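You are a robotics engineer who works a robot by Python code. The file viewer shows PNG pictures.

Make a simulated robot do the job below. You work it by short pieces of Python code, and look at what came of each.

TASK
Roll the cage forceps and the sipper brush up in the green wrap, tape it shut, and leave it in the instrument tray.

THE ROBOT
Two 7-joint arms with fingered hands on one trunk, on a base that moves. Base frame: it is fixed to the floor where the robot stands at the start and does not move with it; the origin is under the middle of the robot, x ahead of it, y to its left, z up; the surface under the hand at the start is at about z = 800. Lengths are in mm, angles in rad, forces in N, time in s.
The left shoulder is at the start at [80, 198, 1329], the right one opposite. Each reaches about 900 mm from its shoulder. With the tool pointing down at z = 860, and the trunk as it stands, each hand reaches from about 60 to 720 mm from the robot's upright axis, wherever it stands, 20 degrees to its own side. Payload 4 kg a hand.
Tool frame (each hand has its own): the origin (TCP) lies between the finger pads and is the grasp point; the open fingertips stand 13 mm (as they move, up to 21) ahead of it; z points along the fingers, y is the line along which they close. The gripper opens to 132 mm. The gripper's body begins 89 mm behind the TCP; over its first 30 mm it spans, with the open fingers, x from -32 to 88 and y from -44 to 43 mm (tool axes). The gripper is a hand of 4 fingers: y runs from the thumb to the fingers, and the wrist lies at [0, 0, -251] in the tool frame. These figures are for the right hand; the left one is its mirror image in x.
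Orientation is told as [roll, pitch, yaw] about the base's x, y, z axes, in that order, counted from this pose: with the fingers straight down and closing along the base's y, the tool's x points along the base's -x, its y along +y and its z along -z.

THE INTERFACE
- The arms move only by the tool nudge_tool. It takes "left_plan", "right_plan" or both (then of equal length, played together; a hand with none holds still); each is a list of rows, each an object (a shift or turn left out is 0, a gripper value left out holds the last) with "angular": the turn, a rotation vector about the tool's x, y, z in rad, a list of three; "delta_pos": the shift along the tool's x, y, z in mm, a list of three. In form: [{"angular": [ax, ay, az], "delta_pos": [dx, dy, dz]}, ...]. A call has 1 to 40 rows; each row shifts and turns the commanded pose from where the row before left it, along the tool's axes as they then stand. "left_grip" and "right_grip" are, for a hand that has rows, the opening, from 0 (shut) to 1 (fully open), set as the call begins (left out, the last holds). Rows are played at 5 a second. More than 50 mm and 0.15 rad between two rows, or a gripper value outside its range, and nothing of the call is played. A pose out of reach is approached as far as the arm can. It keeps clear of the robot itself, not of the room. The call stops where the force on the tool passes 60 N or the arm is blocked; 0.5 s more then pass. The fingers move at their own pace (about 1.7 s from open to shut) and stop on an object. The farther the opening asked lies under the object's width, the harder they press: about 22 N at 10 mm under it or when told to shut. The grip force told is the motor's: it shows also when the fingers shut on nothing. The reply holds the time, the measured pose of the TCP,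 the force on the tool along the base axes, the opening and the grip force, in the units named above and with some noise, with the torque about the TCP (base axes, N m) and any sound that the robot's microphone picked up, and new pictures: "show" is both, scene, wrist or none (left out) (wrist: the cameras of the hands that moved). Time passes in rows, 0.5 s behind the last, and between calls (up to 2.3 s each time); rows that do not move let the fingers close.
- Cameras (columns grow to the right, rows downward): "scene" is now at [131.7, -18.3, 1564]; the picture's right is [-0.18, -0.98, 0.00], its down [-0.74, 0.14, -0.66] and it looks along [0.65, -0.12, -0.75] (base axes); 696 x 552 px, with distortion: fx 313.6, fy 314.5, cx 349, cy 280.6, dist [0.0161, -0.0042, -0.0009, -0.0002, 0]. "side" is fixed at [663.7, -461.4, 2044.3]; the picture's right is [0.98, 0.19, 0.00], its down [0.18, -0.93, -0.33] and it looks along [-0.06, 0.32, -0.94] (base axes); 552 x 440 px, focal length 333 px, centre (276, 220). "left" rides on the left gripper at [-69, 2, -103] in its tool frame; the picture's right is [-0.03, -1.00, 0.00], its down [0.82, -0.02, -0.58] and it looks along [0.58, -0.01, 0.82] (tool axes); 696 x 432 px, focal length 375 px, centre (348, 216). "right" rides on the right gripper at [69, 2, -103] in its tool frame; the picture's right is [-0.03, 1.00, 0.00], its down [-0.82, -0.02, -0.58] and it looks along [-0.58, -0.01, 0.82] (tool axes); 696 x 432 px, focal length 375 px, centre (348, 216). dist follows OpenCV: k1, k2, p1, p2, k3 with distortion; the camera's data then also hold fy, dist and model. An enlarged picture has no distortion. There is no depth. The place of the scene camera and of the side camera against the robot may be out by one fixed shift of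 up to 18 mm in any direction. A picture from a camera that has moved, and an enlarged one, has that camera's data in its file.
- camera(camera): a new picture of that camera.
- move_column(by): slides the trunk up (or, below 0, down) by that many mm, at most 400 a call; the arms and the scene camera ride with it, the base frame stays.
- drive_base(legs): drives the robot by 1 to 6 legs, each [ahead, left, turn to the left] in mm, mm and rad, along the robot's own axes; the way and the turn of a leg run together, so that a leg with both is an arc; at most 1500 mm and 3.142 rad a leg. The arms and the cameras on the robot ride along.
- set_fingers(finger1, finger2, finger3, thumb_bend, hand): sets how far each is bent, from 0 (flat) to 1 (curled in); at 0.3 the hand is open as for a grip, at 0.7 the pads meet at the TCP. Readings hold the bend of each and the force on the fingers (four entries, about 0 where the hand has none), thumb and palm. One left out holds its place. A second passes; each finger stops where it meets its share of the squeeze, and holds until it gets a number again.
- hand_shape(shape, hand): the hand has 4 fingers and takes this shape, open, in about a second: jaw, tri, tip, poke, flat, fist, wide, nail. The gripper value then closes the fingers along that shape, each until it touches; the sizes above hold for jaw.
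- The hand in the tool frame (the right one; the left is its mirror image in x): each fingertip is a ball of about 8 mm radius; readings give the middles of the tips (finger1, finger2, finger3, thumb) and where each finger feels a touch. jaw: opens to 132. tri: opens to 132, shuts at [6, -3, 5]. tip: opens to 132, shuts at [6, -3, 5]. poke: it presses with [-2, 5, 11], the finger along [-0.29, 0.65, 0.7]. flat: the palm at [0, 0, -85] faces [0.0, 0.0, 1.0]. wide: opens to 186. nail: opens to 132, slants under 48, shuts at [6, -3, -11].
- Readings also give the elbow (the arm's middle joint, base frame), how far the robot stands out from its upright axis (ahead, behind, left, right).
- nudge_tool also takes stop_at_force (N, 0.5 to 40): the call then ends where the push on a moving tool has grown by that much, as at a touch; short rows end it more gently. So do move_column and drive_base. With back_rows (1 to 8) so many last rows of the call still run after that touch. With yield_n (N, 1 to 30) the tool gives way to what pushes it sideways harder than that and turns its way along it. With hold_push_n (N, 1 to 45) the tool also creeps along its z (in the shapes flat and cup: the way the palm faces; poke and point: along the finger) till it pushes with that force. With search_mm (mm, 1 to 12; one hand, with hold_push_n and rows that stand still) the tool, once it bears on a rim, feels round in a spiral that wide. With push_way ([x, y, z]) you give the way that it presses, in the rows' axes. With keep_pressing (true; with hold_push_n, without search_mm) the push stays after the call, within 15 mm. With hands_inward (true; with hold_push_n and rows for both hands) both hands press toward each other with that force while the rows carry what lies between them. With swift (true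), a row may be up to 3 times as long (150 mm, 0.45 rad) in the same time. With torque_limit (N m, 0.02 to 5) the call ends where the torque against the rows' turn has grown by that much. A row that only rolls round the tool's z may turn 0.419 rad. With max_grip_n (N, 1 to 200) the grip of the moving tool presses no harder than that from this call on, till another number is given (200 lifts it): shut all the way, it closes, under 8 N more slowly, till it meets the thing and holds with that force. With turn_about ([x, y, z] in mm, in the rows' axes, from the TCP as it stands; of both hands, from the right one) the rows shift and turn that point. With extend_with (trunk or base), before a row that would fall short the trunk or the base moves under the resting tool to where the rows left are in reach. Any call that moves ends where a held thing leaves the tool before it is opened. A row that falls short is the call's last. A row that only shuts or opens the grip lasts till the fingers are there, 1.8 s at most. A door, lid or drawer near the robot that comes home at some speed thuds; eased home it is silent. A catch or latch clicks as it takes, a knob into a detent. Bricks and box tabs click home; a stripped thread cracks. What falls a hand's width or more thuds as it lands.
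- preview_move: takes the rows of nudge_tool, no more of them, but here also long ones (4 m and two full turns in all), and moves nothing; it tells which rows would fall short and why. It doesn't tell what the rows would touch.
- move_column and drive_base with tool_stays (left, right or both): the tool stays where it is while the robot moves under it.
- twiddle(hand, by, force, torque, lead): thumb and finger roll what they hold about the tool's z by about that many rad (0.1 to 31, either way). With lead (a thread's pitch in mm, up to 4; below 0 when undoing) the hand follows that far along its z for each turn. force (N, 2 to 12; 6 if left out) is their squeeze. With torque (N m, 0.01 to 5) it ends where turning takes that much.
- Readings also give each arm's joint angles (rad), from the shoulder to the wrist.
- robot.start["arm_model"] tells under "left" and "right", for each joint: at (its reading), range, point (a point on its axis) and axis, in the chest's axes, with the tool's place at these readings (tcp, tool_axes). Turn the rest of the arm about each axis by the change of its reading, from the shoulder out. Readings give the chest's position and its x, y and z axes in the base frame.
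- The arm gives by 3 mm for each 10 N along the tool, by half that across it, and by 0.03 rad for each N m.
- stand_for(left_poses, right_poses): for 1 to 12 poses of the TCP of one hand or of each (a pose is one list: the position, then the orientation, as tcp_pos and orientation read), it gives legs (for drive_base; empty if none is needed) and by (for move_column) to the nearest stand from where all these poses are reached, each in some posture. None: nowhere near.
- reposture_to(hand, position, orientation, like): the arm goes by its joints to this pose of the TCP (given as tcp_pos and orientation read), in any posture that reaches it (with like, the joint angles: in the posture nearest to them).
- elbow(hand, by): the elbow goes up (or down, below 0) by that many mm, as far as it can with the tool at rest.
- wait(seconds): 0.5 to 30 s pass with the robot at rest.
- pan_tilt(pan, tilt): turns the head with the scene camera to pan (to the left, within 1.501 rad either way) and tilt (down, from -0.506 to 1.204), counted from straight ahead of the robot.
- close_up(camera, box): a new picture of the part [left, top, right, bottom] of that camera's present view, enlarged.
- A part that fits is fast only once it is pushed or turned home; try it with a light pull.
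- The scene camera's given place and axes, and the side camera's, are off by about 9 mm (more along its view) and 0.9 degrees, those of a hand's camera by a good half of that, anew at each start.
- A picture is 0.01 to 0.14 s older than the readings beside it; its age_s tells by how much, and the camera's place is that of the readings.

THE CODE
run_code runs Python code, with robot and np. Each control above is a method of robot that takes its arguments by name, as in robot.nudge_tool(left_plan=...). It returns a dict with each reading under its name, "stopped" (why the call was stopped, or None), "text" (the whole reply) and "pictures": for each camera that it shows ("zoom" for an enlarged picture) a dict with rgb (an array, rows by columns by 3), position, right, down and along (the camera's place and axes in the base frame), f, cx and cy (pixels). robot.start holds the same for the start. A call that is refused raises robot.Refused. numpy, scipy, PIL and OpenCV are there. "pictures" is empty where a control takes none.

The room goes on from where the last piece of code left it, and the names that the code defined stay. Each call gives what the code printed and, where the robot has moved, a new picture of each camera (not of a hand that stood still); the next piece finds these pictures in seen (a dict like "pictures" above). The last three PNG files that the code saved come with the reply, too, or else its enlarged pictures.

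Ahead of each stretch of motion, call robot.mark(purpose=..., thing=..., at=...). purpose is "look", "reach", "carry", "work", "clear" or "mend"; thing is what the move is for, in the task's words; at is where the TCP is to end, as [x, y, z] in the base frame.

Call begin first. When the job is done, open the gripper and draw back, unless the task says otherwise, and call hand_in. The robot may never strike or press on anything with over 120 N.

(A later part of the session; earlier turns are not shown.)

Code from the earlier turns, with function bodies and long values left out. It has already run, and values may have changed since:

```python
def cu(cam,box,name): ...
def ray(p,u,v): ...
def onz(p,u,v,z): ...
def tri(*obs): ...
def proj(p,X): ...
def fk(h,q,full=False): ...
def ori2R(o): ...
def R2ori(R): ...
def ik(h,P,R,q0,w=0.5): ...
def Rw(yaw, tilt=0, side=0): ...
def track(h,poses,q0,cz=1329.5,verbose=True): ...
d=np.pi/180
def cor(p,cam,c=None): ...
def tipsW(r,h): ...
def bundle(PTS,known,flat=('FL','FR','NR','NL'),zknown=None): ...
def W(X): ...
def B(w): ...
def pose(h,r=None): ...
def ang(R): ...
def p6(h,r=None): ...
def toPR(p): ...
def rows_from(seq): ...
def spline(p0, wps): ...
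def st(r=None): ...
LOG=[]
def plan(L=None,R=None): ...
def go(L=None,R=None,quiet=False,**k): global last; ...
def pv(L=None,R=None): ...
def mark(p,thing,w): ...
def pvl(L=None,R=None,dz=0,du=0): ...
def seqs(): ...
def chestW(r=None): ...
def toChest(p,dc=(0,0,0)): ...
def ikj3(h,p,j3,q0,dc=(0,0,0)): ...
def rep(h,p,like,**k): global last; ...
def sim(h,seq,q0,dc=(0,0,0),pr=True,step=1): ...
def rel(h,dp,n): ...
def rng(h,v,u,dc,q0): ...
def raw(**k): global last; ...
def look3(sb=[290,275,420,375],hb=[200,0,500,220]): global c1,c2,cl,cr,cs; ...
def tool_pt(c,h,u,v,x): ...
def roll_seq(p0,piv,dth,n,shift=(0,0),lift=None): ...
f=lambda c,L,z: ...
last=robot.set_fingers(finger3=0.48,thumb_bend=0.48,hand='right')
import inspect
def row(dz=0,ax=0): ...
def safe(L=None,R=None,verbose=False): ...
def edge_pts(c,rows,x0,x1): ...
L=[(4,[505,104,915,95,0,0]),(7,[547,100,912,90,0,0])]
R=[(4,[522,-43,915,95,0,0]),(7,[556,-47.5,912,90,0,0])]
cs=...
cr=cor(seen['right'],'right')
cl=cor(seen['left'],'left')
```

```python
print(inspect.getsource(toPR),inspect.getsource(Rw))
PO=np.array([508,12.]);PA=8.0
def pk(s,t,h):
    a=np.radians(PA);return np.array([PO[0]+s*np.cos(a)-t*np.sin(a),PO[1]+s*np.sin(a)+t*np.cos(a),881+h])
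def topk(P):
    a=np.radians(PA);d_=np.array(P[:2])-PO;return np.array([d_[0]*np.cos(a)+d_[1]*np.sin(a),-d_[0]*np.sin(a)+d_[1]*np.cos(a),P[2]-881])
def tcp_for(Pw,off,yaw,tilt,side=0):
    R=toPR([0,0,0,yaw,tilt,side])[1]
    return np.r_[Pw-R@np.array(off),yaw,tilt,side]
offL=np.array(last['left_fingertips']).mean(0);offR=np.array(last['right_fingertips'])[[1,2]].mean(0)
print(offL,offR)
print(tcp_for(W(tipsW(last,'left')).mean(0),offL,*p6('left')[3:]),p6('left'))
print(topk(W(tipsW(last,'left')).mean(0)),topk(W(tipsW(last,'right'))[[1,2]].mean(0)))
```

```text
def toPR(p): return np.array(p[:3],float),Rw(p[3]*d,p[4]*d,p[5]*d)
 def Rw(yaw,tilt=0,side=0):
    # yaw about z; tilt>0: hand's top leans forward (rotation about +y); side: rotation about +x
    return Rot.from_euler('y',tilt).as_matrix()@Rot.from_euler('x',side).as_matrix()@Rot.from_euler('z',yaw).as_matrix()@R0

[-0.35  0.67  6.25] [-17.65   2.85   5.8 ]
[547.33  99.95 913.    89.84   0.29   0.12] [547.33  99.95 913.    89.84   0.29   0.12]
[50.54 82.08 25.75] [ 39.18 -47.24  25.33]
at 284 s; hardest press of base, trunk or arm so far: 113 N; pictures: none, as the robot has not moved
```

```python
from scipy.spatial.transform import Rotation as Rot
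def pose_pk(s,t,h,tilt,off=(0,0,0),yaw=90,side=0):
    R=Rot.from_euler('z',PA*d).as_matrix()@Rw(yaw*d,tilt*d,side*d)
    return np.r_[pk(s,t,h)-R@np.array(off,float),ang(R)]
L=[(3,pose_pk(36,82,43,-4,offL)),(4,pose_pk(2,82,57,-15,offL)),(4,pose_pk(-24,82,46,-28,offL))]
R=[(3,pose_pk(29,-48.5,37,-4,offR)),(4,pose_pk(1,-48.5,49,-15,offR)),(4,pose_pk(-22,-48.5,41,-28,offR))]
print([x[1].round(1) for x in L])
if safe(L,R):
    mark('work','green wrap',pk(-36,82,28))
    go(L,R)
    cs=cor(cu('scene',[300,255,430,365],'a'),'scene')
```

```text
[array([532.5,  97.9, 930.3,  98. ,  -4. ,   0.6]), array([497.7,  93. , 944.2,  97.7, -14.9,   2.1]), array([470.6,  89.2, 932.8,  97.1, -27.8,   3.7])]
left J3y 189 margin 15 err 0.0 end q [-0.5  -0.4   0.71  1.59  2.29  1.81  0.03]
right J3y 184 margin 25 err 0.0 end q [-0.3  -0.27  0.46  1.75  2.52  1.75 -0.39]
t 289.3 stopped None
l [471.68  90.79 933.3   97.12 -27.85   3.72] F [ 1.53 -0.32 -0.5 ] w 0.0 g 13.5 ff [0.0, 0.0, 0.0, 0.1, 0.0, 0.0]
   tips [[465.2, 107.1, 924.6], [471.4, 72.7, 926.4], [484.0, 74.7, 930.2], [476.6, 109.2, 930.6]] tz 5.9
r [494.7  -56.79 928.3   97.4  -27.91   3.68] F [-0.21 -0.78 -0.2 ] w 0.1 g 13.6 ff [0.0, 0.1, 0.0, 0.0, 0.0, 0.1]
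   tips [[495.3, -74.6, 921.1], [486.7, -40.0, 918.5], [499.7, -38.2, 925.2], [500.5, -73.8, 924.3]] tz 5.8
["left joints allow a turn about the tool's z of: [3.142, -2.967]", "right joints allow a turn about the tool's z of: [3.316, -2.618]", 'hardest press of base, trunk or arm so far: 113 N', 'stops so far: 3']
at 289 s; hardest press of base, trunk or arm so far: 113 N; pictures: scene, right, left, side, a.png
```

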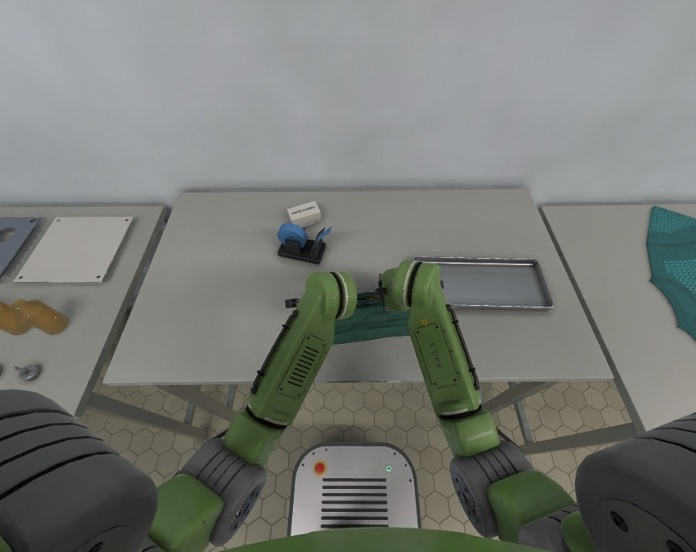

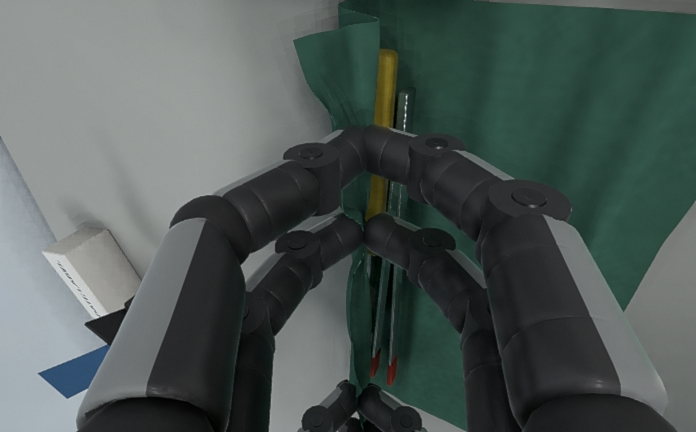

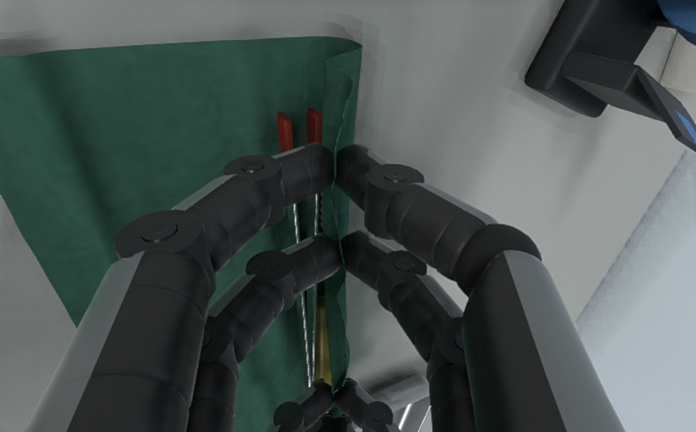

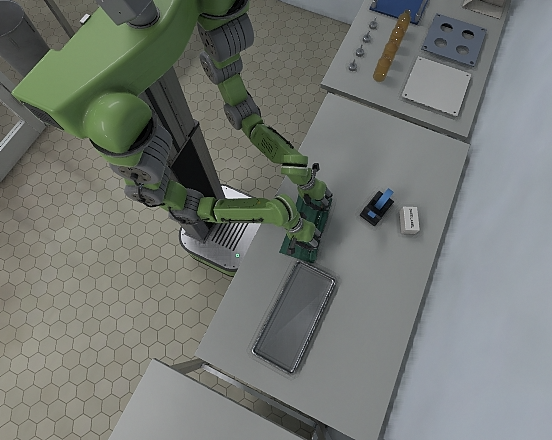

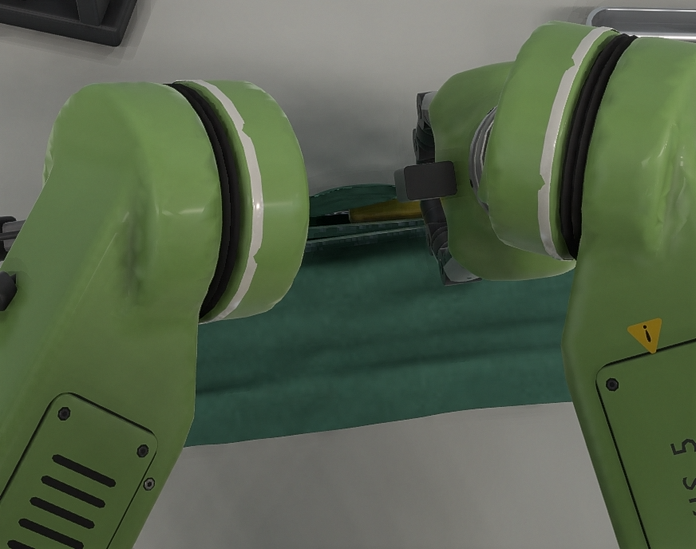

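```python
L=[(3,pose_pk(-34,82,33,-35,offL)),(3,pose_pk(-38,82,23,-38,offL))]
R=[(3,pose_pk(-31,-49,31,-35,offR)),(3,pose_pk(-36,-49,22,-38,offR))]
if safe(L,R):
    go(L,R)
    c1=cor(cu('left',[230,20,470,330],'b'),'left');c2=cor(cu('right',[250,0,490,300],'c'),'right')
    cd=cor(cu('side',[280,215,345,275],'a'),'side')
```

```text
left J3y 228 margin 38 err 0.0 end q [-0.61 -0.48  0.58  1.67  2.25  1.52  0.32]
right J3y 210 margin 40 err 0.0 end q [-0.33 -0.39  0.35  1.85  2.63  1.37 -0.19]
t 294.4 stopped None
l [454.83  86.07 906.7   96.33 -37.59   5.05] F [-0.25  0.56 -0.1 ] w 0.0 g 14.4 ff [0.0, 0.0, 0.0, 0.0, 0.0, 0.1]
   tips [[449.9, 102.7, 897.5], [455.8, 68.1, 899.4], [467.5, 70.0, 905.3], [459.5, 106.3, 904.9]] tz 6.0
r [481.   -58.93 909.8   96.22 -37.72   4.91] F [ 0.2  -0.36 -0.6 ] w 0.1 g 13.9 ff [0.0, 0.1, 0.0, 0.0, 0.0, 0.0]
   tips [[482.7, -76.5, 902.2], [474.9, -41.8, 899.3], [486.5, -40.3, 908.1], [487.4, -75.9, 906.3]] tz 5.8
["left joints allow a turn about the tool's z of: [3.491, -2.618]", "right joints allow a turn about the tool's z of: [3.142, -2.793]", 'hardest press of base, trunk or arm so far: 113 N', 'stops so far: 3']
at 296 s; hardest press of base, trunk or arm so far: 113 N; pictures: scene, right, left, side, b.png, c.png, a.png
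```

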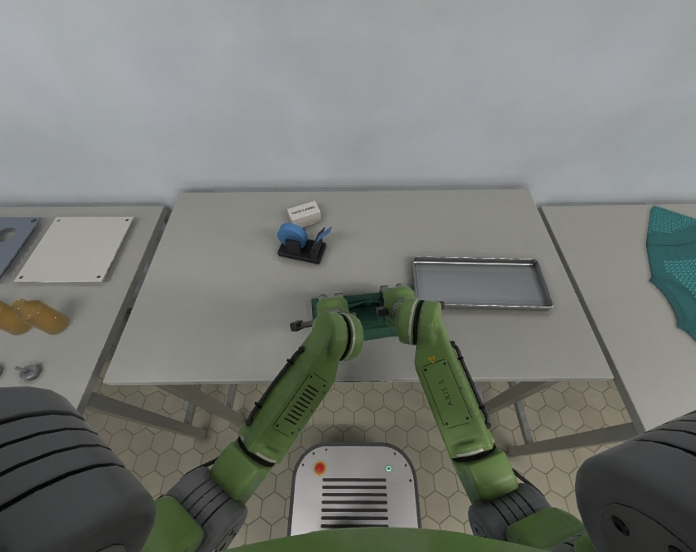

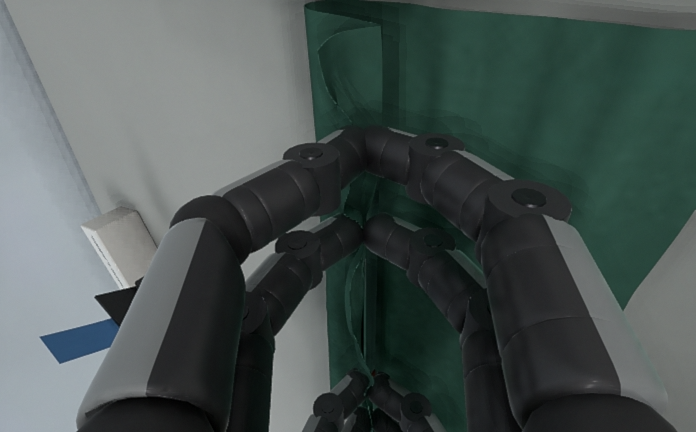

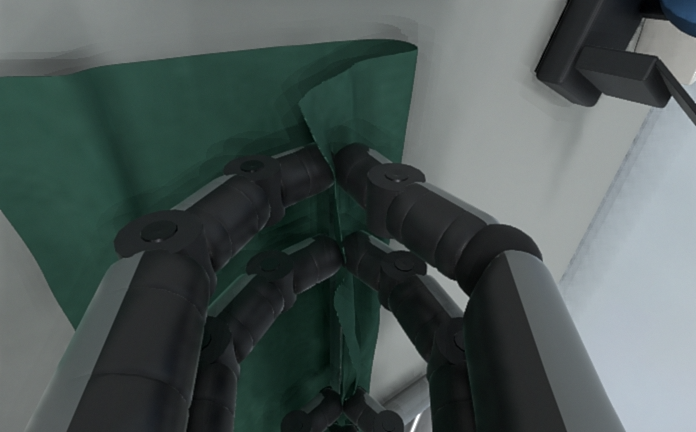

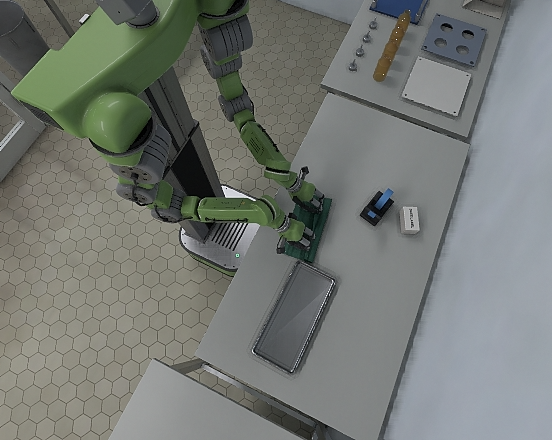

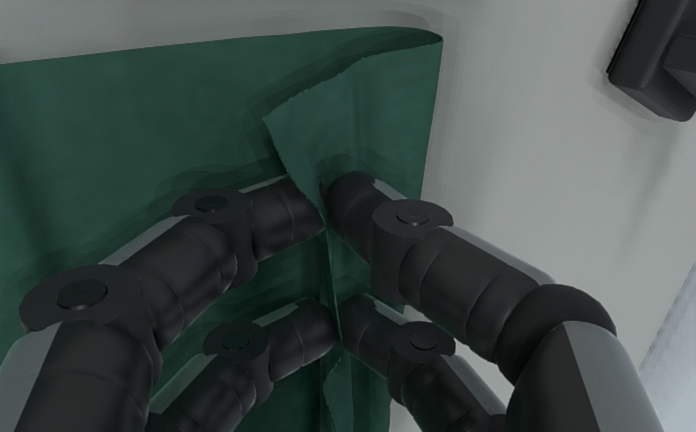

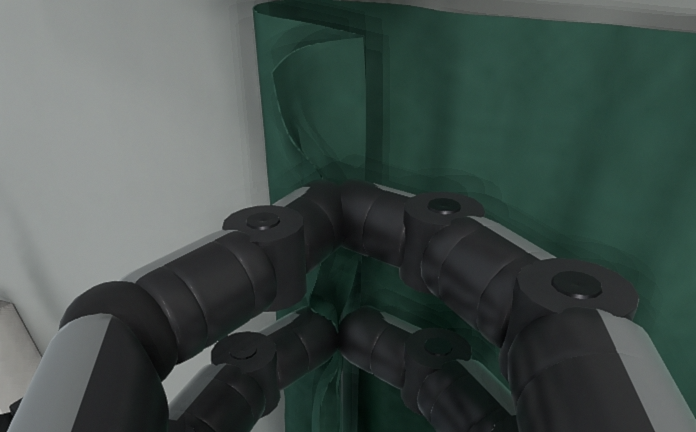

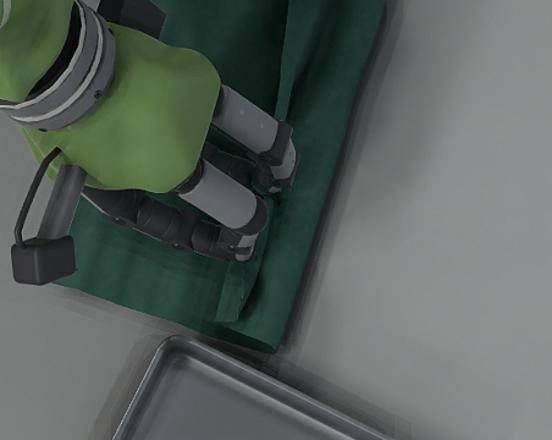

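```python
cr=cor(seen['right'],'right');cl=cor(seen['left'],'left')
g=lambda c,L,z:[topk(W(onz(c,*uv,z))).round(0)[:2].tolist() for uv in L]
print('rear L',g(cl,[(417,48),(405,150),(378,320),(370,385)],889),'rear R',g(cr,[(305,5),(316,130),(328,290),(330,380)],889))
print('front R',g(cr,[(381,26),(381,110)],892))
L=[(2,pose_pk(-39,82,21,-32,offL)),(5,pose_pk(-54,82,17,-22,offL))]
R=[(2,pose_pk(-37,-49,21,-32,offR)),(5,pose_pk(-52,-49,17,-22,offR))]
print(safe(L,R))
```

```text
rear L [[6.0, 130.0], [6.0, 90.0], [1.0, -18.0], [-1.0, -86.0]] rear R [[1.0, -124.0], [1.0, -78.0], [2.0, 21.0], [8.0, 124.0]]
front R [[-33.0, -121.0], [-34.0, -95.0]]
left J3y 231 margin 41 err 0.0 end q [-0.51 -0.41  0.69  1.56  2.32  1.86  0.03]
right J3y 211 margin 42 err 0.0 end q [-0.3  -0.29  0.46  1.72  2.5   1.84 -0.42]
True
at 298 s; hardest press of base, trunk or arm so far: 113 N; pictures: scene, side
```

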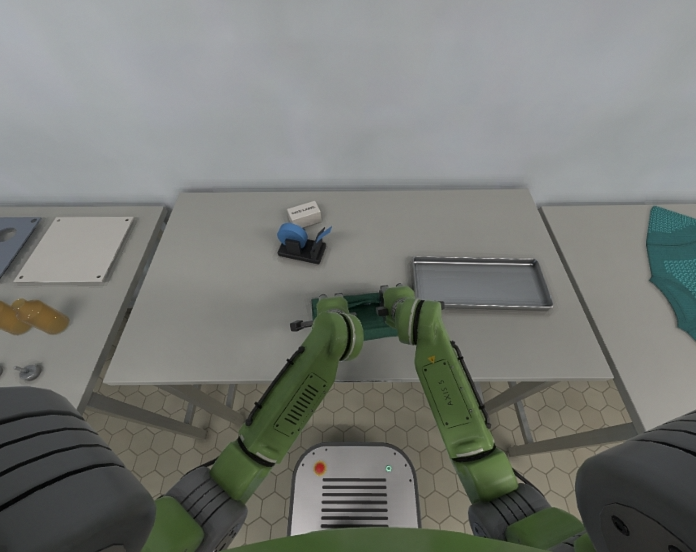

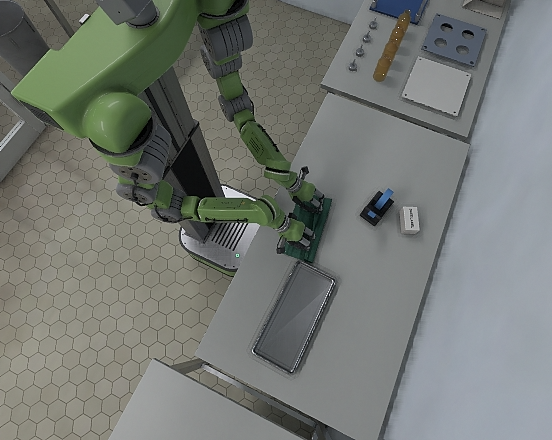

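```python
L=[(2,pose_pk(-39,82,22,-33,offL)),(4,pose_pk(-53,82,17,-24,offL)),(3,pose_pk(-58,82,36,-28,offL))]
R=[(2,pose_pk(-37,-49,22,-33,offR)),(4,pose_pk(-56,-49,17,-24,offR)),(3,pose_pk(-62,-49,36,-28,offR))]
if safe(L,R):
    go(L,R,left_grip=0.1,right_grip=0.1)
    c1=cor(cu('left',[280,0,560,330],'b'),'left');c2=cor(cu('right',[150,0,450,330],'c'),'right')
    cd=cor(cu('side',[275,185,355,275],'a'),'side')
```

```text
left J3y 232 margin 44 err 0.0 end q [-0.57 -0.48  0.69  1.66  2.27  1.8   0.11]
right J3y 213 margin 46 err 0.0 end q [-0.32 -0.39  0.46  1.85  2.52  1.73 -0.36]
t 303.6 stopped None
l [437.62  85.08 925.7   96.73 -27.85   3.25] F [-0.46  0.19  0.6 ] w 15.5 g 0.1 ff [0.1, 0.0, 0.0, 0.0, 0.1, 0.1]
   tips [[424.4, 101.1, 914.0], [428.7, 65.4, 915.0], [455.4, 70.0, 927.9], [451.1, 105.8, 927.7]] tz 5.1
r [457.21 -63.6  921.6   96.92 -27.7    3.98] F [ 0.37 -0.21  0.3 ] w 14.0 g 0.1 ff [0.0, 0.0, 0.0, 0.0, 0.0, 0.0]
   tips [[448.7, -82.6, 910.2], [443.9, -46.7, 910.9], [469.8, -43.9, 923.7], [474.2, -79.3, 923.2]] tz 5.0
["left joints allow a turn about the tool's z of: [3.316, -2.967]", "right joints allow a turn about the tool's z of: [3.316, -2.618]", 'hardest press of base, trunk or arm so far: 113 N', 'stops so far: 3']
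at 304 s; hardest press of base, trunk or arm so far: 113 N; pictures: scene, right, left, side, b.png, c.png, a.png
```

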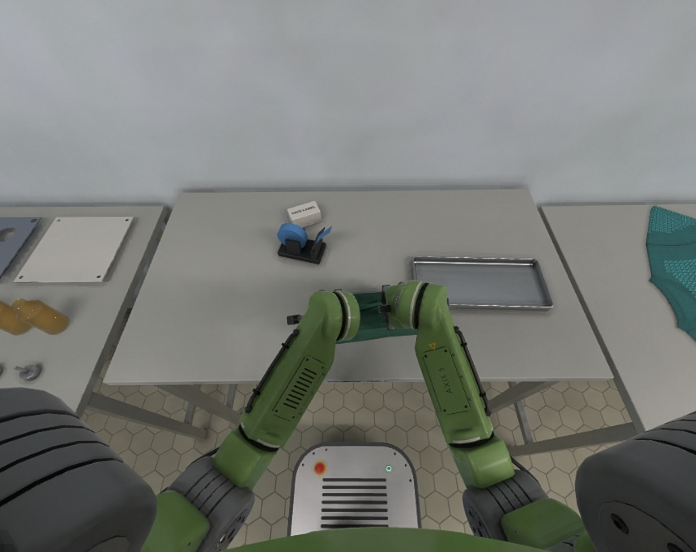

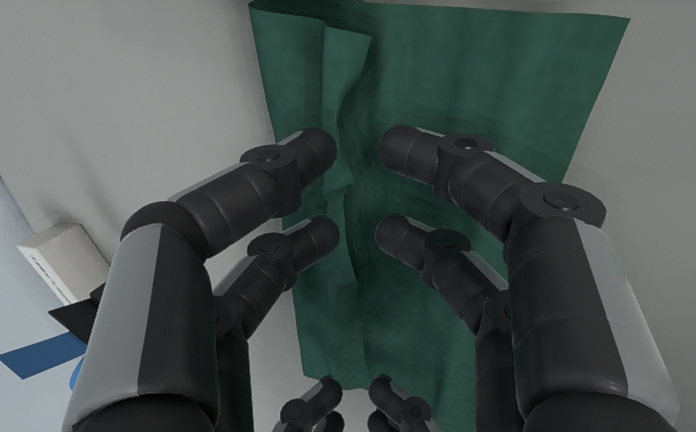

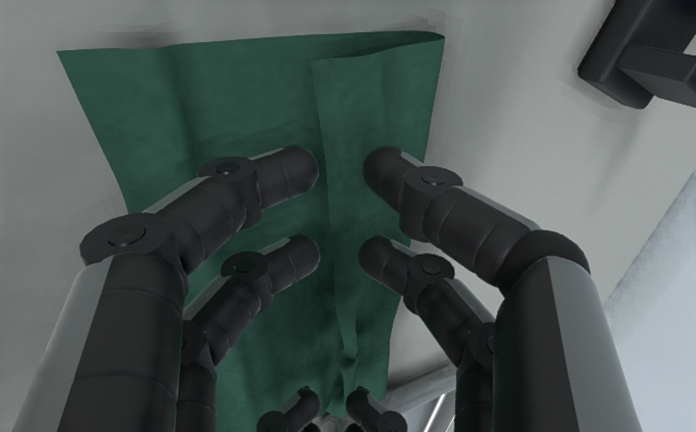

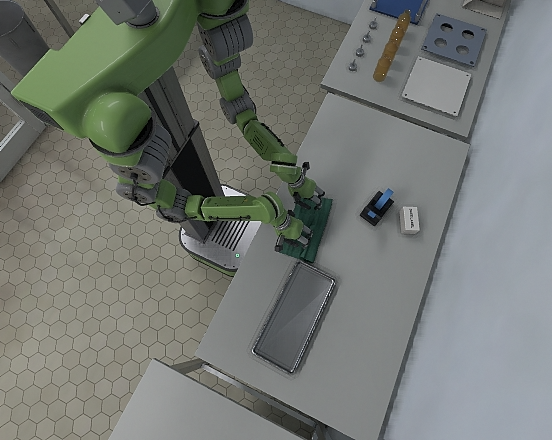

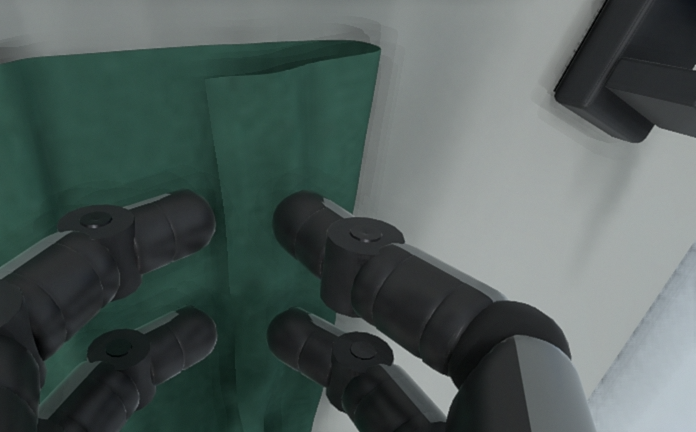

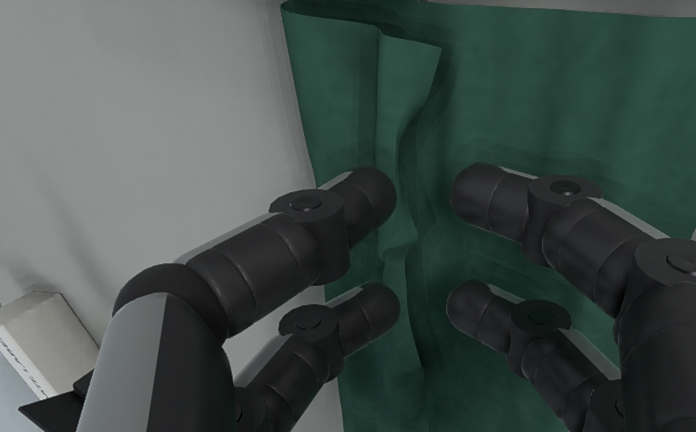

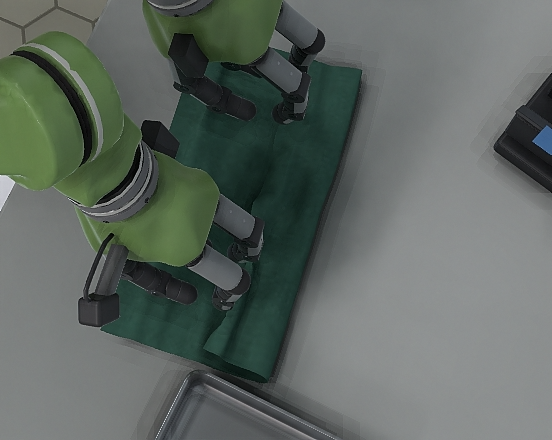

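```python
cr=cor(seen['right'],'right');cl=cor(seen['left'],'left')
def toolpt(c,px,xplane,h='right',r=None):
    r=last if r is None else r
    Rm=ori2R(r[h+'_orientation']);P=np.array(r[h+'_tcp_pos'])
    o=Rm.T@(np.array(c['position'])-P)
    dr=Rm.T@(np.array(c['along'])+np.array(c['right'])*(px[0]-c['cx'])/c['f']+np.array(c['down'])*(px[1]-c['cy'])/c['f'])
    k=(xplane-o[0])/dr[0];return (o+k*dr).round(1)
print(last['right_fingertips'],last['right_bend'])
# current picture (opening 14)
for n,px,x in [('ball',(404,149),18),('small kn',(467,143),27),('big kn',(562,201),29),('ball in',(399,236),-18),('small kn in',(447,241),-9),('big kn in',(497,313),-7)]:
    print(n,toolpt(cr,px,x))
for n,px,x in [('small kn disc',(438,144),27),('disc2',(494,147),27),('big disc',(520,197),29),('big2',(605,210),29)]:
    print(n,toolpt(cr,px,x))
print('L edge',g(cl,[(312,60),(325,160),(335,280),(345,350)],884),'rear',g(cl,[(444,38),(425,160),(392,310),(387,385)],889))
print('R edge',g(cr,[(371,37),(345,95),(352,185),(358,290),(368,370)],886),'rear',g(cr,[(249,5),(275,140),(298,330),(303,378)],889))
print('near edge',g(cl,[(57,51),(125,200)],882),g(cr,[(630,18),(570,175)],882))
```

```text
[[17.7, 15.1, 4.8], [-18.5, 14.6, 4.5], [-17.8, -14.4, 5.4], [17.9, -13.7, 5.4]] [0.66, 0.66, 0.66, 0.66]
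ball [18.  16.4  0.7]
small kn [ 27.   31.4 -14.7]
big kn [ 29.   42.3 -46.7]
ball in [-18.   16.6   0.1]
small kn in [ -9.   30.7 -13.9]
big kn in [ -7.   36.8 -45.8]
small kn disc [ 27.   23.4 -14.9]
disc2 [ 27.   37.9 -17.6]
big disc [ 29.   34.5 -44.9]
big2 [ 29.   49.1 -50.1]
L edge [[-49.0, 125.0], [-45.0, 84.0], [-40.0, 9.0], [-33.0, -61.0]] rear [[7.0, 129.0], [7.0, 74.0], [-2.0, -33.0], [3.0, -127.0]]
R edge [[-50.0, -112.0], [-39.0, -90.0], [-41.0, -48.0], [-43.0, 24.0], [-49.0, 102.0]] rear [[1.0, -121.0], [-1.0, -64.0], [6.0, 87.0], [10.0, 155.0]]
near edge [[-124.0, 135.0], [-122.0, 86.0]] [[-126.0, -121.0], [-126.0, -72.0]]
at 304 s; hardest press of base, trunk or arm so far: 113 N; pictures: none, as the robot has not moved
```

```python
c1=cor(cu('left',[30,20,230,220],'b'),'left');c2=cor(cu('right',[480,0,660,190],'c'),'right')
cs=cor(cu('scene',[300,285,430,365],'a'),'scene')
```

```text
at 304 s; hardest press of base, trunk or arm so far: 113 N; pictures: b.png, c.png, a.png
```

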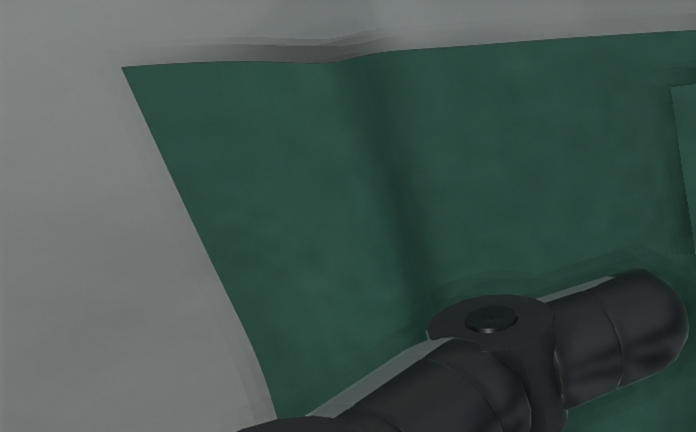

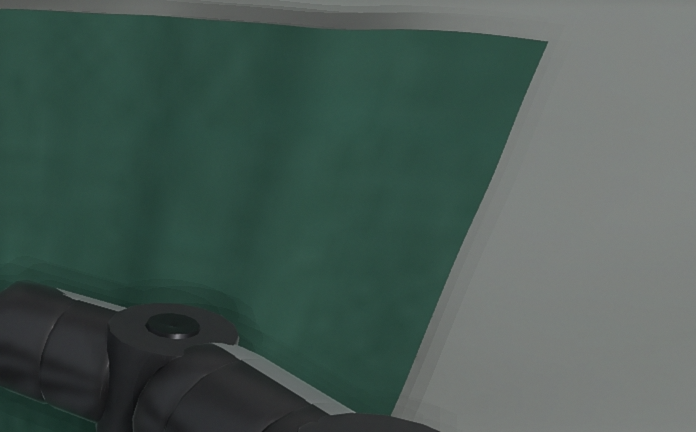

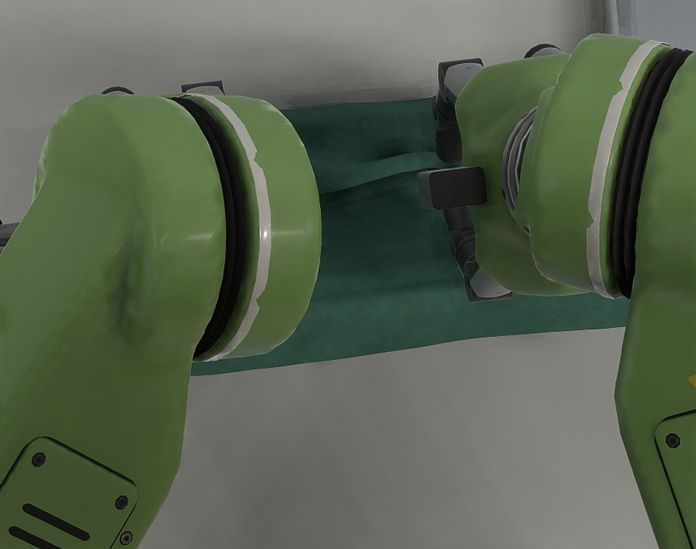

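```python
c1=cor(cu('scene',[270,210,345,270],'a'),'scene');c2=cor(cu('right',[0,270,160,400],'c'),'right')
c3=cor(cu('side',[352,180,402,230],'b'),'side')
```

```text
at 304 s; hardest press of base, trunk or arm so far: 113 N; pictures: a.png, c.png, b.png
```

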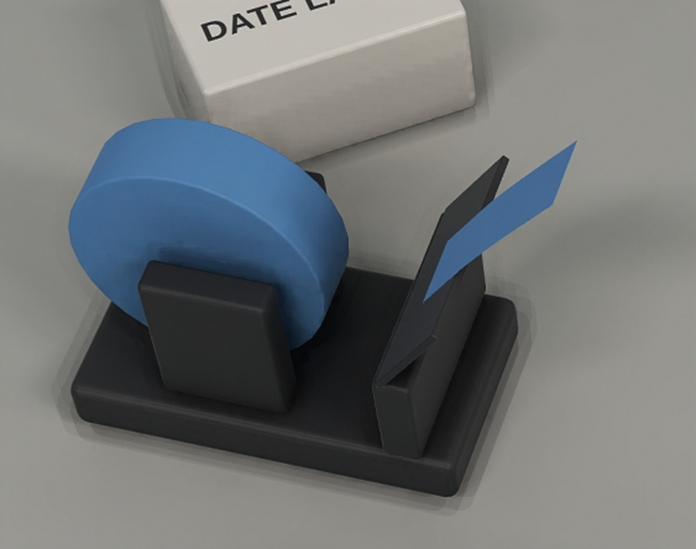

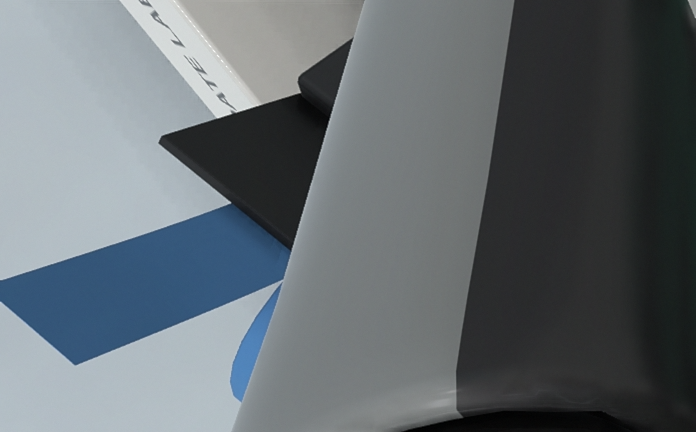

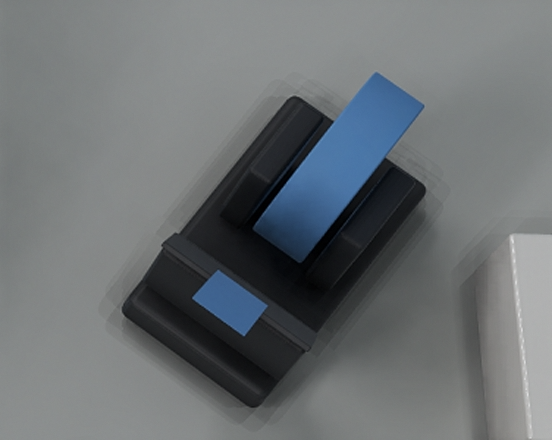

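```python
L=[(4,pose_pk(-84,76,30,-5)),(2,pose_pk(-85,76,17,0))]
R=[(4,pose_pk(-84,-68,30,-5)),(2,pose_pk(-85,-68,17,0))]
if safe(L,R):
    mark('reach','green wrap',pk(-85,76,14))
    go(L,R,left_grip=0.14,right_grip=0.14,quiet=True)
    pl,pr=p6('left'),p6('right');print(pl,pr)
    L=[(2,pl+[0,0,-3.5,0,0,0]),(2,pl+[0,0,-3.5,0,0,0]),(6,[412,96,894.5,90,0,0])]
    R=[(2,pr+[0,0,-3.5,0,0,0]),(2,pr+[0,0,-3.5,0,0,0]),(6,[412,-48,894.5,90,0,0])]
    mark('work','green wrap',[318,96,895])
    go(L,R,hold_push_n=4,keep_pressing=True)
    cs=cor(cu('scene',[295,275,435,385],'a'),'scene')
```

```text
left J3y 217 margin 20 err 0.0 end q [-0.42 -0.28  0.82  1.28  2.3   2.3  -0.29]
right J3y 205 margin 27 err 0.0 end q [-0.27 -0.19  0.63  1.42  2.24  2.38 -0.77]
[413.62  75.29 897.5   98.37  -0.23   0.44] [433.92 -65.87 900.2   97.98  -0.37  -0.18]
t 308.4 stopped None
l [413.23  94.93 895.1   90.01  -0.    -0.34] F [ 0.5  -1.11  3.6 ] w 19.4 g 0.0 ff [0.0, 0.0, 0.0, 0.1, 0.0, 0.0]
   tips [[396.4, 113.0, 889.8], [395.0, 77.5, 890.6], [431.0, 76.5, 890.1], [430.5, 114.1, 889.8]] tz 5.0
r [411.52 -49.   895.5   90.07   0.     0.11] F [ 0.64 -1.28  5.7 ] w 19.3 g 0.1 ff [0.0, 0.0, 0.0, 0.0, 0.1, 0.0]
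   tips [[394.2, -67.2, 890.2], [394.5, -30.8, 890.0], [429.1, -30.5, 890.3], [429.1, -67.3, 891.0]] tz 5.1
["left joints allow a turn about the tool's z of: [2.618, -3.665]", "right joints allow a turn about the tool's z of: [3.665, -2.618]", 'hardest press of base, trunk or arm so far: 113 N', 'stops so far: 3']
at 309 s; hardest press of base, trunk or arm so far: 113 N; pictures: scene, right, left, side, a.png
```

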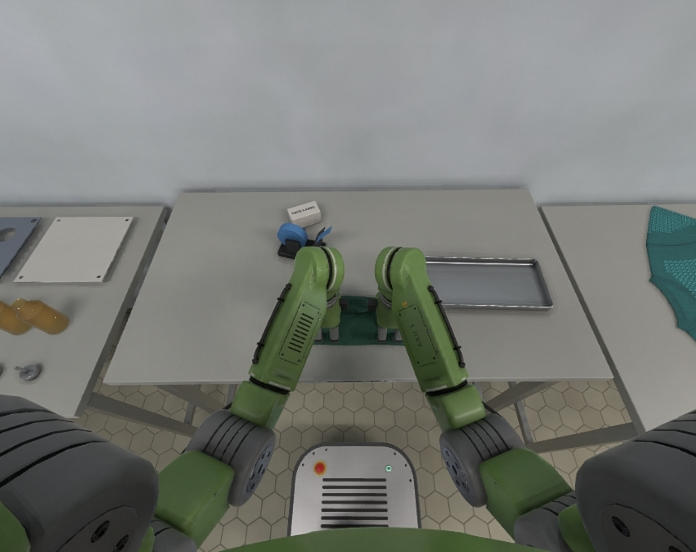

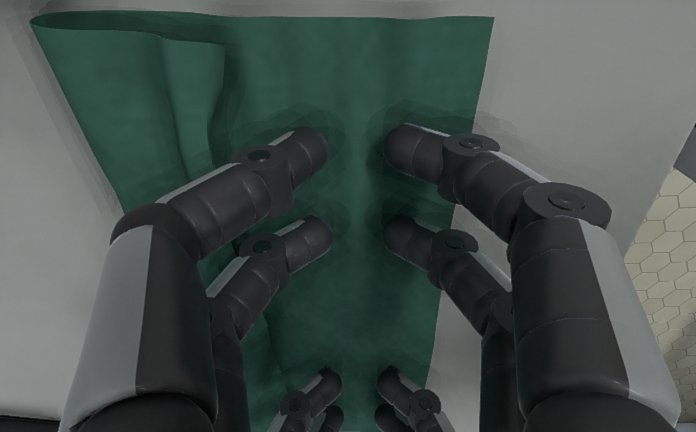

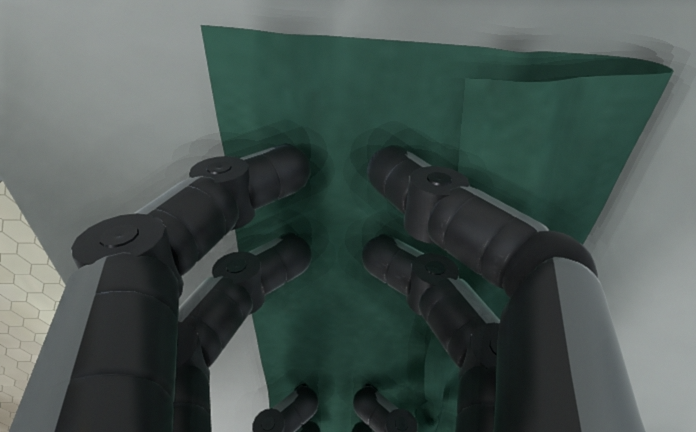

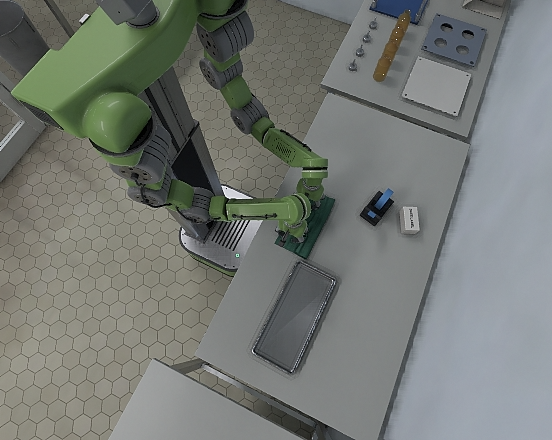

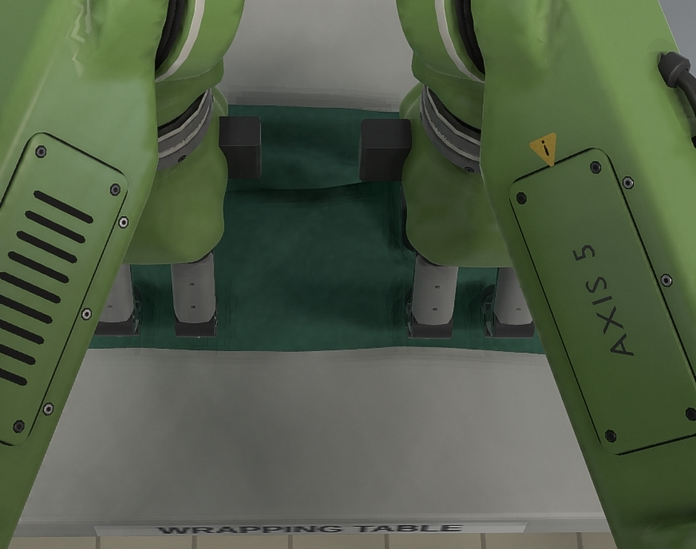

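```python
cr=cor(seen['right'],'right');cl=cor(seen['left'],'left')
print('near edge',f(cl,[(201,25),(222,150),(255,320),(268,400)],882),f(cr,[(494,17),(478,130),(441,290),(428,385)],882),f(cs,[(95,349),(300,351),(400,346),(540,353)],882))
print('table edge',f(cs,[(30,520),(300,519),(660,519)],880.5),f(cs,[(30,536),(300,536),(660,536)],880.5),f(cl,[(3,180),(65,285)],880.5),f(cr,[(693,128),(625,255)],880.5),f(cr,[(680,160)],880.5))
print('rear',f(cl,[(672,70),(590,240)],889),f(cr,[(30,20),(122,212)],889),'flap end',f(cl,[(465,78),(458,175),(425,360)],884),f(cr,[(223,44),(210,130),(268,350)],886))
print('sides',f(cl,[(201,25),(500,48)],882),f(cr,[(494,17),(240,16)],882))
print(last['text'][-700:])
```

```text
near edge [[374.0, 154.0], [373.0, 117.0], [373.0, 29.0], [372.0, -42.0]] [[370.0, -104.0], [368.0, -69.0], [372.0, 10.0], [370.0, 93.0]] [[374.0, 129.0], [373.0, 29.0], [376.0, -20.0], [372.0, -88.0]]
table edge [[292.0, 154.0], [292.0, 30.0], [293.0, -136.0]] [[284.0, 154.0], [285.0, 30.0], [285.0, -135.0]] [[294.0, 103.0], [293.0, 50.0]] [[294.0, -67.0], [293.0, -8.0]] [[292.0, -55.0]]
rear [[503.0, 146.0], [505.0, 86.0]] [[498.0, -108.0], [498.0, -43.0]] flap end [[448.0, 142.0], [452.0, 110.0], [457.0, 2.0]] [[448.0, -99.0], [458.0, -73.0], [458.0, 50.0]]
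sides [[374.0, 154.0], [457.0, 150.0]] [[370.0, -104.0], [443.0, -106.0]]
0.0, 0.1, 0.0]
right_fingertips: [[18.2, 17.3, 5.3], [-18.2, 17.0, 5.5], [-18.5, -17.6, 5.2], [18.3, -17.6, 4.5]]
right_joint angles: [-0.34, -0.23, 0.604, 1.508, 2.231, 2.403, -0.572]
right_elbow: [334.6, -122.2, 1088.3]
left joints allow a turn about the tool's z of: [2.618, -3.665]
right joints allow a turn about the tool's z of: [3.665, -2.618]
trunk travel left (down, up): [-804.0, 36.0]
robot x, y, heading: [249.3, 82.5, -0.254]
stands out: [479.0, 275.0, 288.0, 284.0]
chest position: [252.3, 82.1, 1392.6]
chest axes: [[0.9677, -0.2522, -0.0009], [0.2522, 0.9677, 0.0], [0.0009, -0.0002, 1.0]]
head pan, tilt: [0.0, 0.998]
hardest press of base, trunk or arm so far: 113 N
stops so far: 3
at 309 s; hardest press of base, trunk or arm so far: 113 N; pictures: none, as the robot has not moved
```

```python
last=robot.drive_base(legs=[[-100,0,0]]);LOG.append(last);st()
cs=cor(cu('scene',[295,265,435,375],'a'),'scene')
print(chestW()[0])
```

```text
t 310.3 stopped None
l [314.26  95.9  895.1   89.9   -0.11  -0.17] F [-0.85  0.5   4.1 ] w 16.9 g 0.1 ff [0.0, 0.1, 0.0, 0.0, 0.0, 0.0]
   tips [[297.5, 114.0, 889.8], [297.8, 78.3, 890.0], [332.0, 77.5, 890.1], [331.8, 114.7, 889.5]] tz 5.2
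r [311.13 -47.36 894.6   89.95   0.17   0.11] F [-7.7   0.98  7.5 ] w 19.8 g 0.1 ff [3.4, 3.6, 0.0, 0.1, 0.0, 0.0]
   tips [[291.4, -65.7, 887.9], [291.3, -29.2, 889.3], [328.7, -28.9, 889.4], [328.7, -65.0, 889.4]] tz 5.6
['hardest press of base, trunk or arm so far: 113 N', 'stops so far: 3']
[-104.98   28.65 1393.4 ]
at 310 s; hardest press of base, trunk or arm so far: 113 N; pictures: scene, right, left, side, a.png
```

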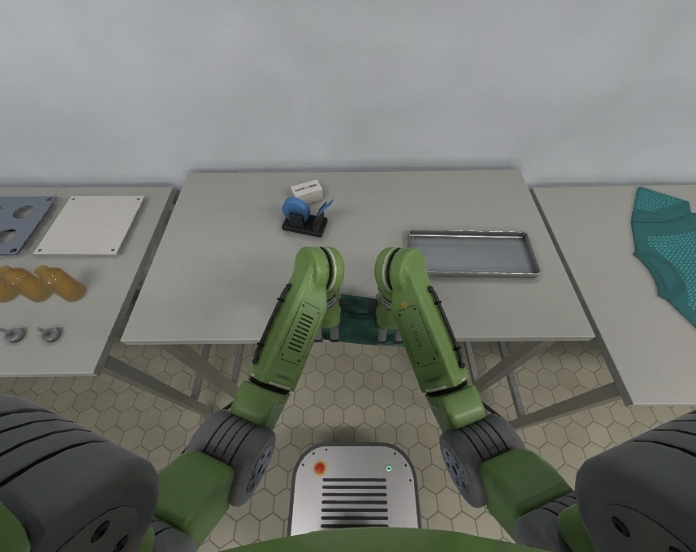

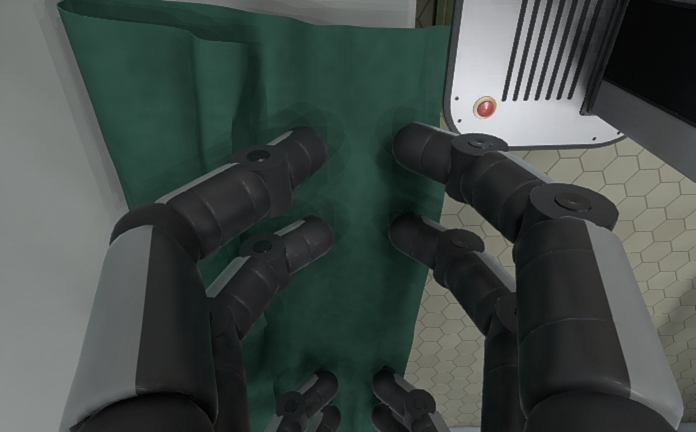

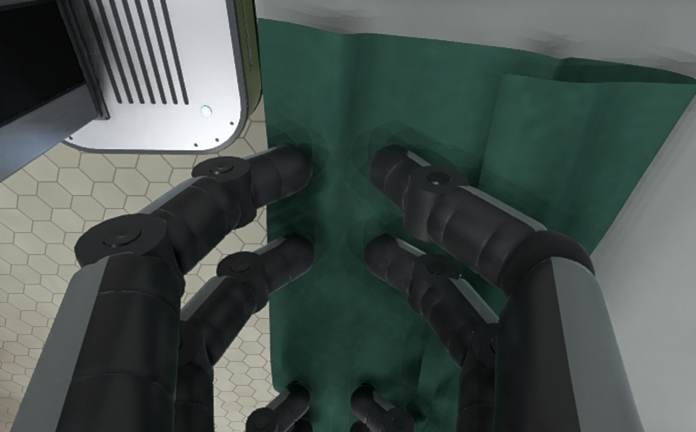

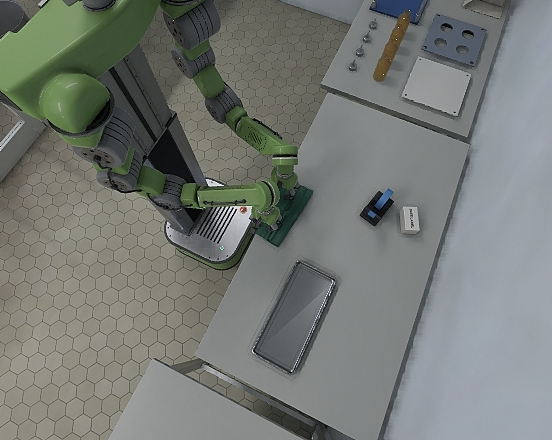

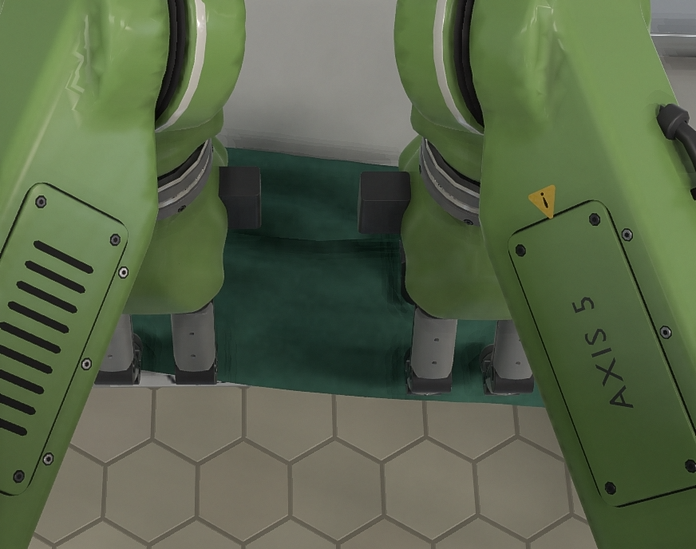

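```python
cr=cor(seen['right'],'right');cl=cor(seen['left'],'left')
for z in (882,872):
    print(z,'near edge L',f(cl,[(258,18),(267,140),(270,250),(272,380)],z),'R',f(cr,[(449,26),(440,120),(420,300),(410,380)],z),'S',f(cs,[(140,370),(225,382),(300,391),(400,400),(540,407)],z))
print('rear',f(cl,[(695,82),(600,240)],889),f(cr,[(57,5),(122,210)],889),'flap end',f(cl,[(501,75),(482,175),(420,360)],884),f(cr,[(243,44),(232,130),(265,350)],886))
```

```text
882 near edge L [[292.0, 157.0], [291.0, 121.0], [287.0, 73.0], [278.0, -22.0]] R [[283.0, -102.0], [282.0, -74.0], [281.0, 16.0], [281.0, 86.0]] S [[290.0, 108.0], [284.0, 66.0], [280.0, 29.0], [275.0, -19.0], [271.0, -87.0]]
872 near edge L [[290.0, 155.0], [288.0, 117.0], [284.0, 65.0], [275.0, -39.0]] R [[281.0, -101.0], [280.0, -70.0], [279.0, 27.0], [279.0, 103.0]] S [[295.0, 109.0], [288.0, 67.0], [283.0, 29.0], [279.0, -20.0], [275.0, -89.0]]
rear [[415.0, 144.0], [412.0, 86.0]] [[389.0, -112.0], [398.0, -45.0]] flap end [[361.0, 144.0], [363.0, 111.0], [357.0, 1.0]] [[342.0, -100.0], [351.0, -74.0], [360.0, 48.0]]
at 310 s; hardest press of base, trunk or arm so far: 113 N; pictures: none, as the robot has not moved
```

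```python
L=[(2,[314,96,895,90,3,0]),(6,[293,96,895,90,3,0])]
R=[(2,[311,-47.4,896,90,4,0]),(6,[311,-47.4,896,90,4,0])]
if safe(L,R):
    go(L,R,hold_push_n=4)
    cs=cor(cu('scene',[295,285,435,375],'a'),'scene')
    cr=cor(seen['right'],'right')
```

```text
left J3y 214 margin 22 err 0.0 end q [-0.37 -0.36  0.88  1.29  2.28  2.37 -0.51]
right J3y 207 margin 24 err 0.0 end q [-0.33 -0.19  0.64  1.41  2.18  2.5  -0.65]
t 312.5 stopped None
l [294.34  94.61 896.1   89.77   2.81  -0.22] F [0.34 0.29 3.  ] w 18.3 g 0.1 ff [0.1, 0.1, 0.1, 0.0, 0.1, 0.0]
   tips [[276.3, 112.1, 891.6], [277.6, 77.1, 891.9], [311.8, 76.1, 890.2], [311.3, 112.6, 889.6]] tz 5.3
r [313.25 -48.36 896.3   90.07   3.9   -0.  ] F [ 0.49 -0.7   5.2 ] w 17.2 g 0.1 ff [0.0, 0.0, 0.0, 0.0, 0.1, 0.1]
   tips [[295.9, -66.2, 892.8], [295.7, -30.2, 892.7], [330.4, -29.8, 889.9], [329.8, -67.1, 889.3]] tz 5.2
["left joints allow a turn about the tool's z of: [2.618, -3.665]", "right joints allow a turn about the tool's z of: [3.84, -2.618]", 'hardest press of base, trunk or arm so far: 113 N', 'stops so far: 3']
at 312 s; hardest press of base, trunk or arm so far: 113 N; pictures: scene, right, left, side, a.png
```

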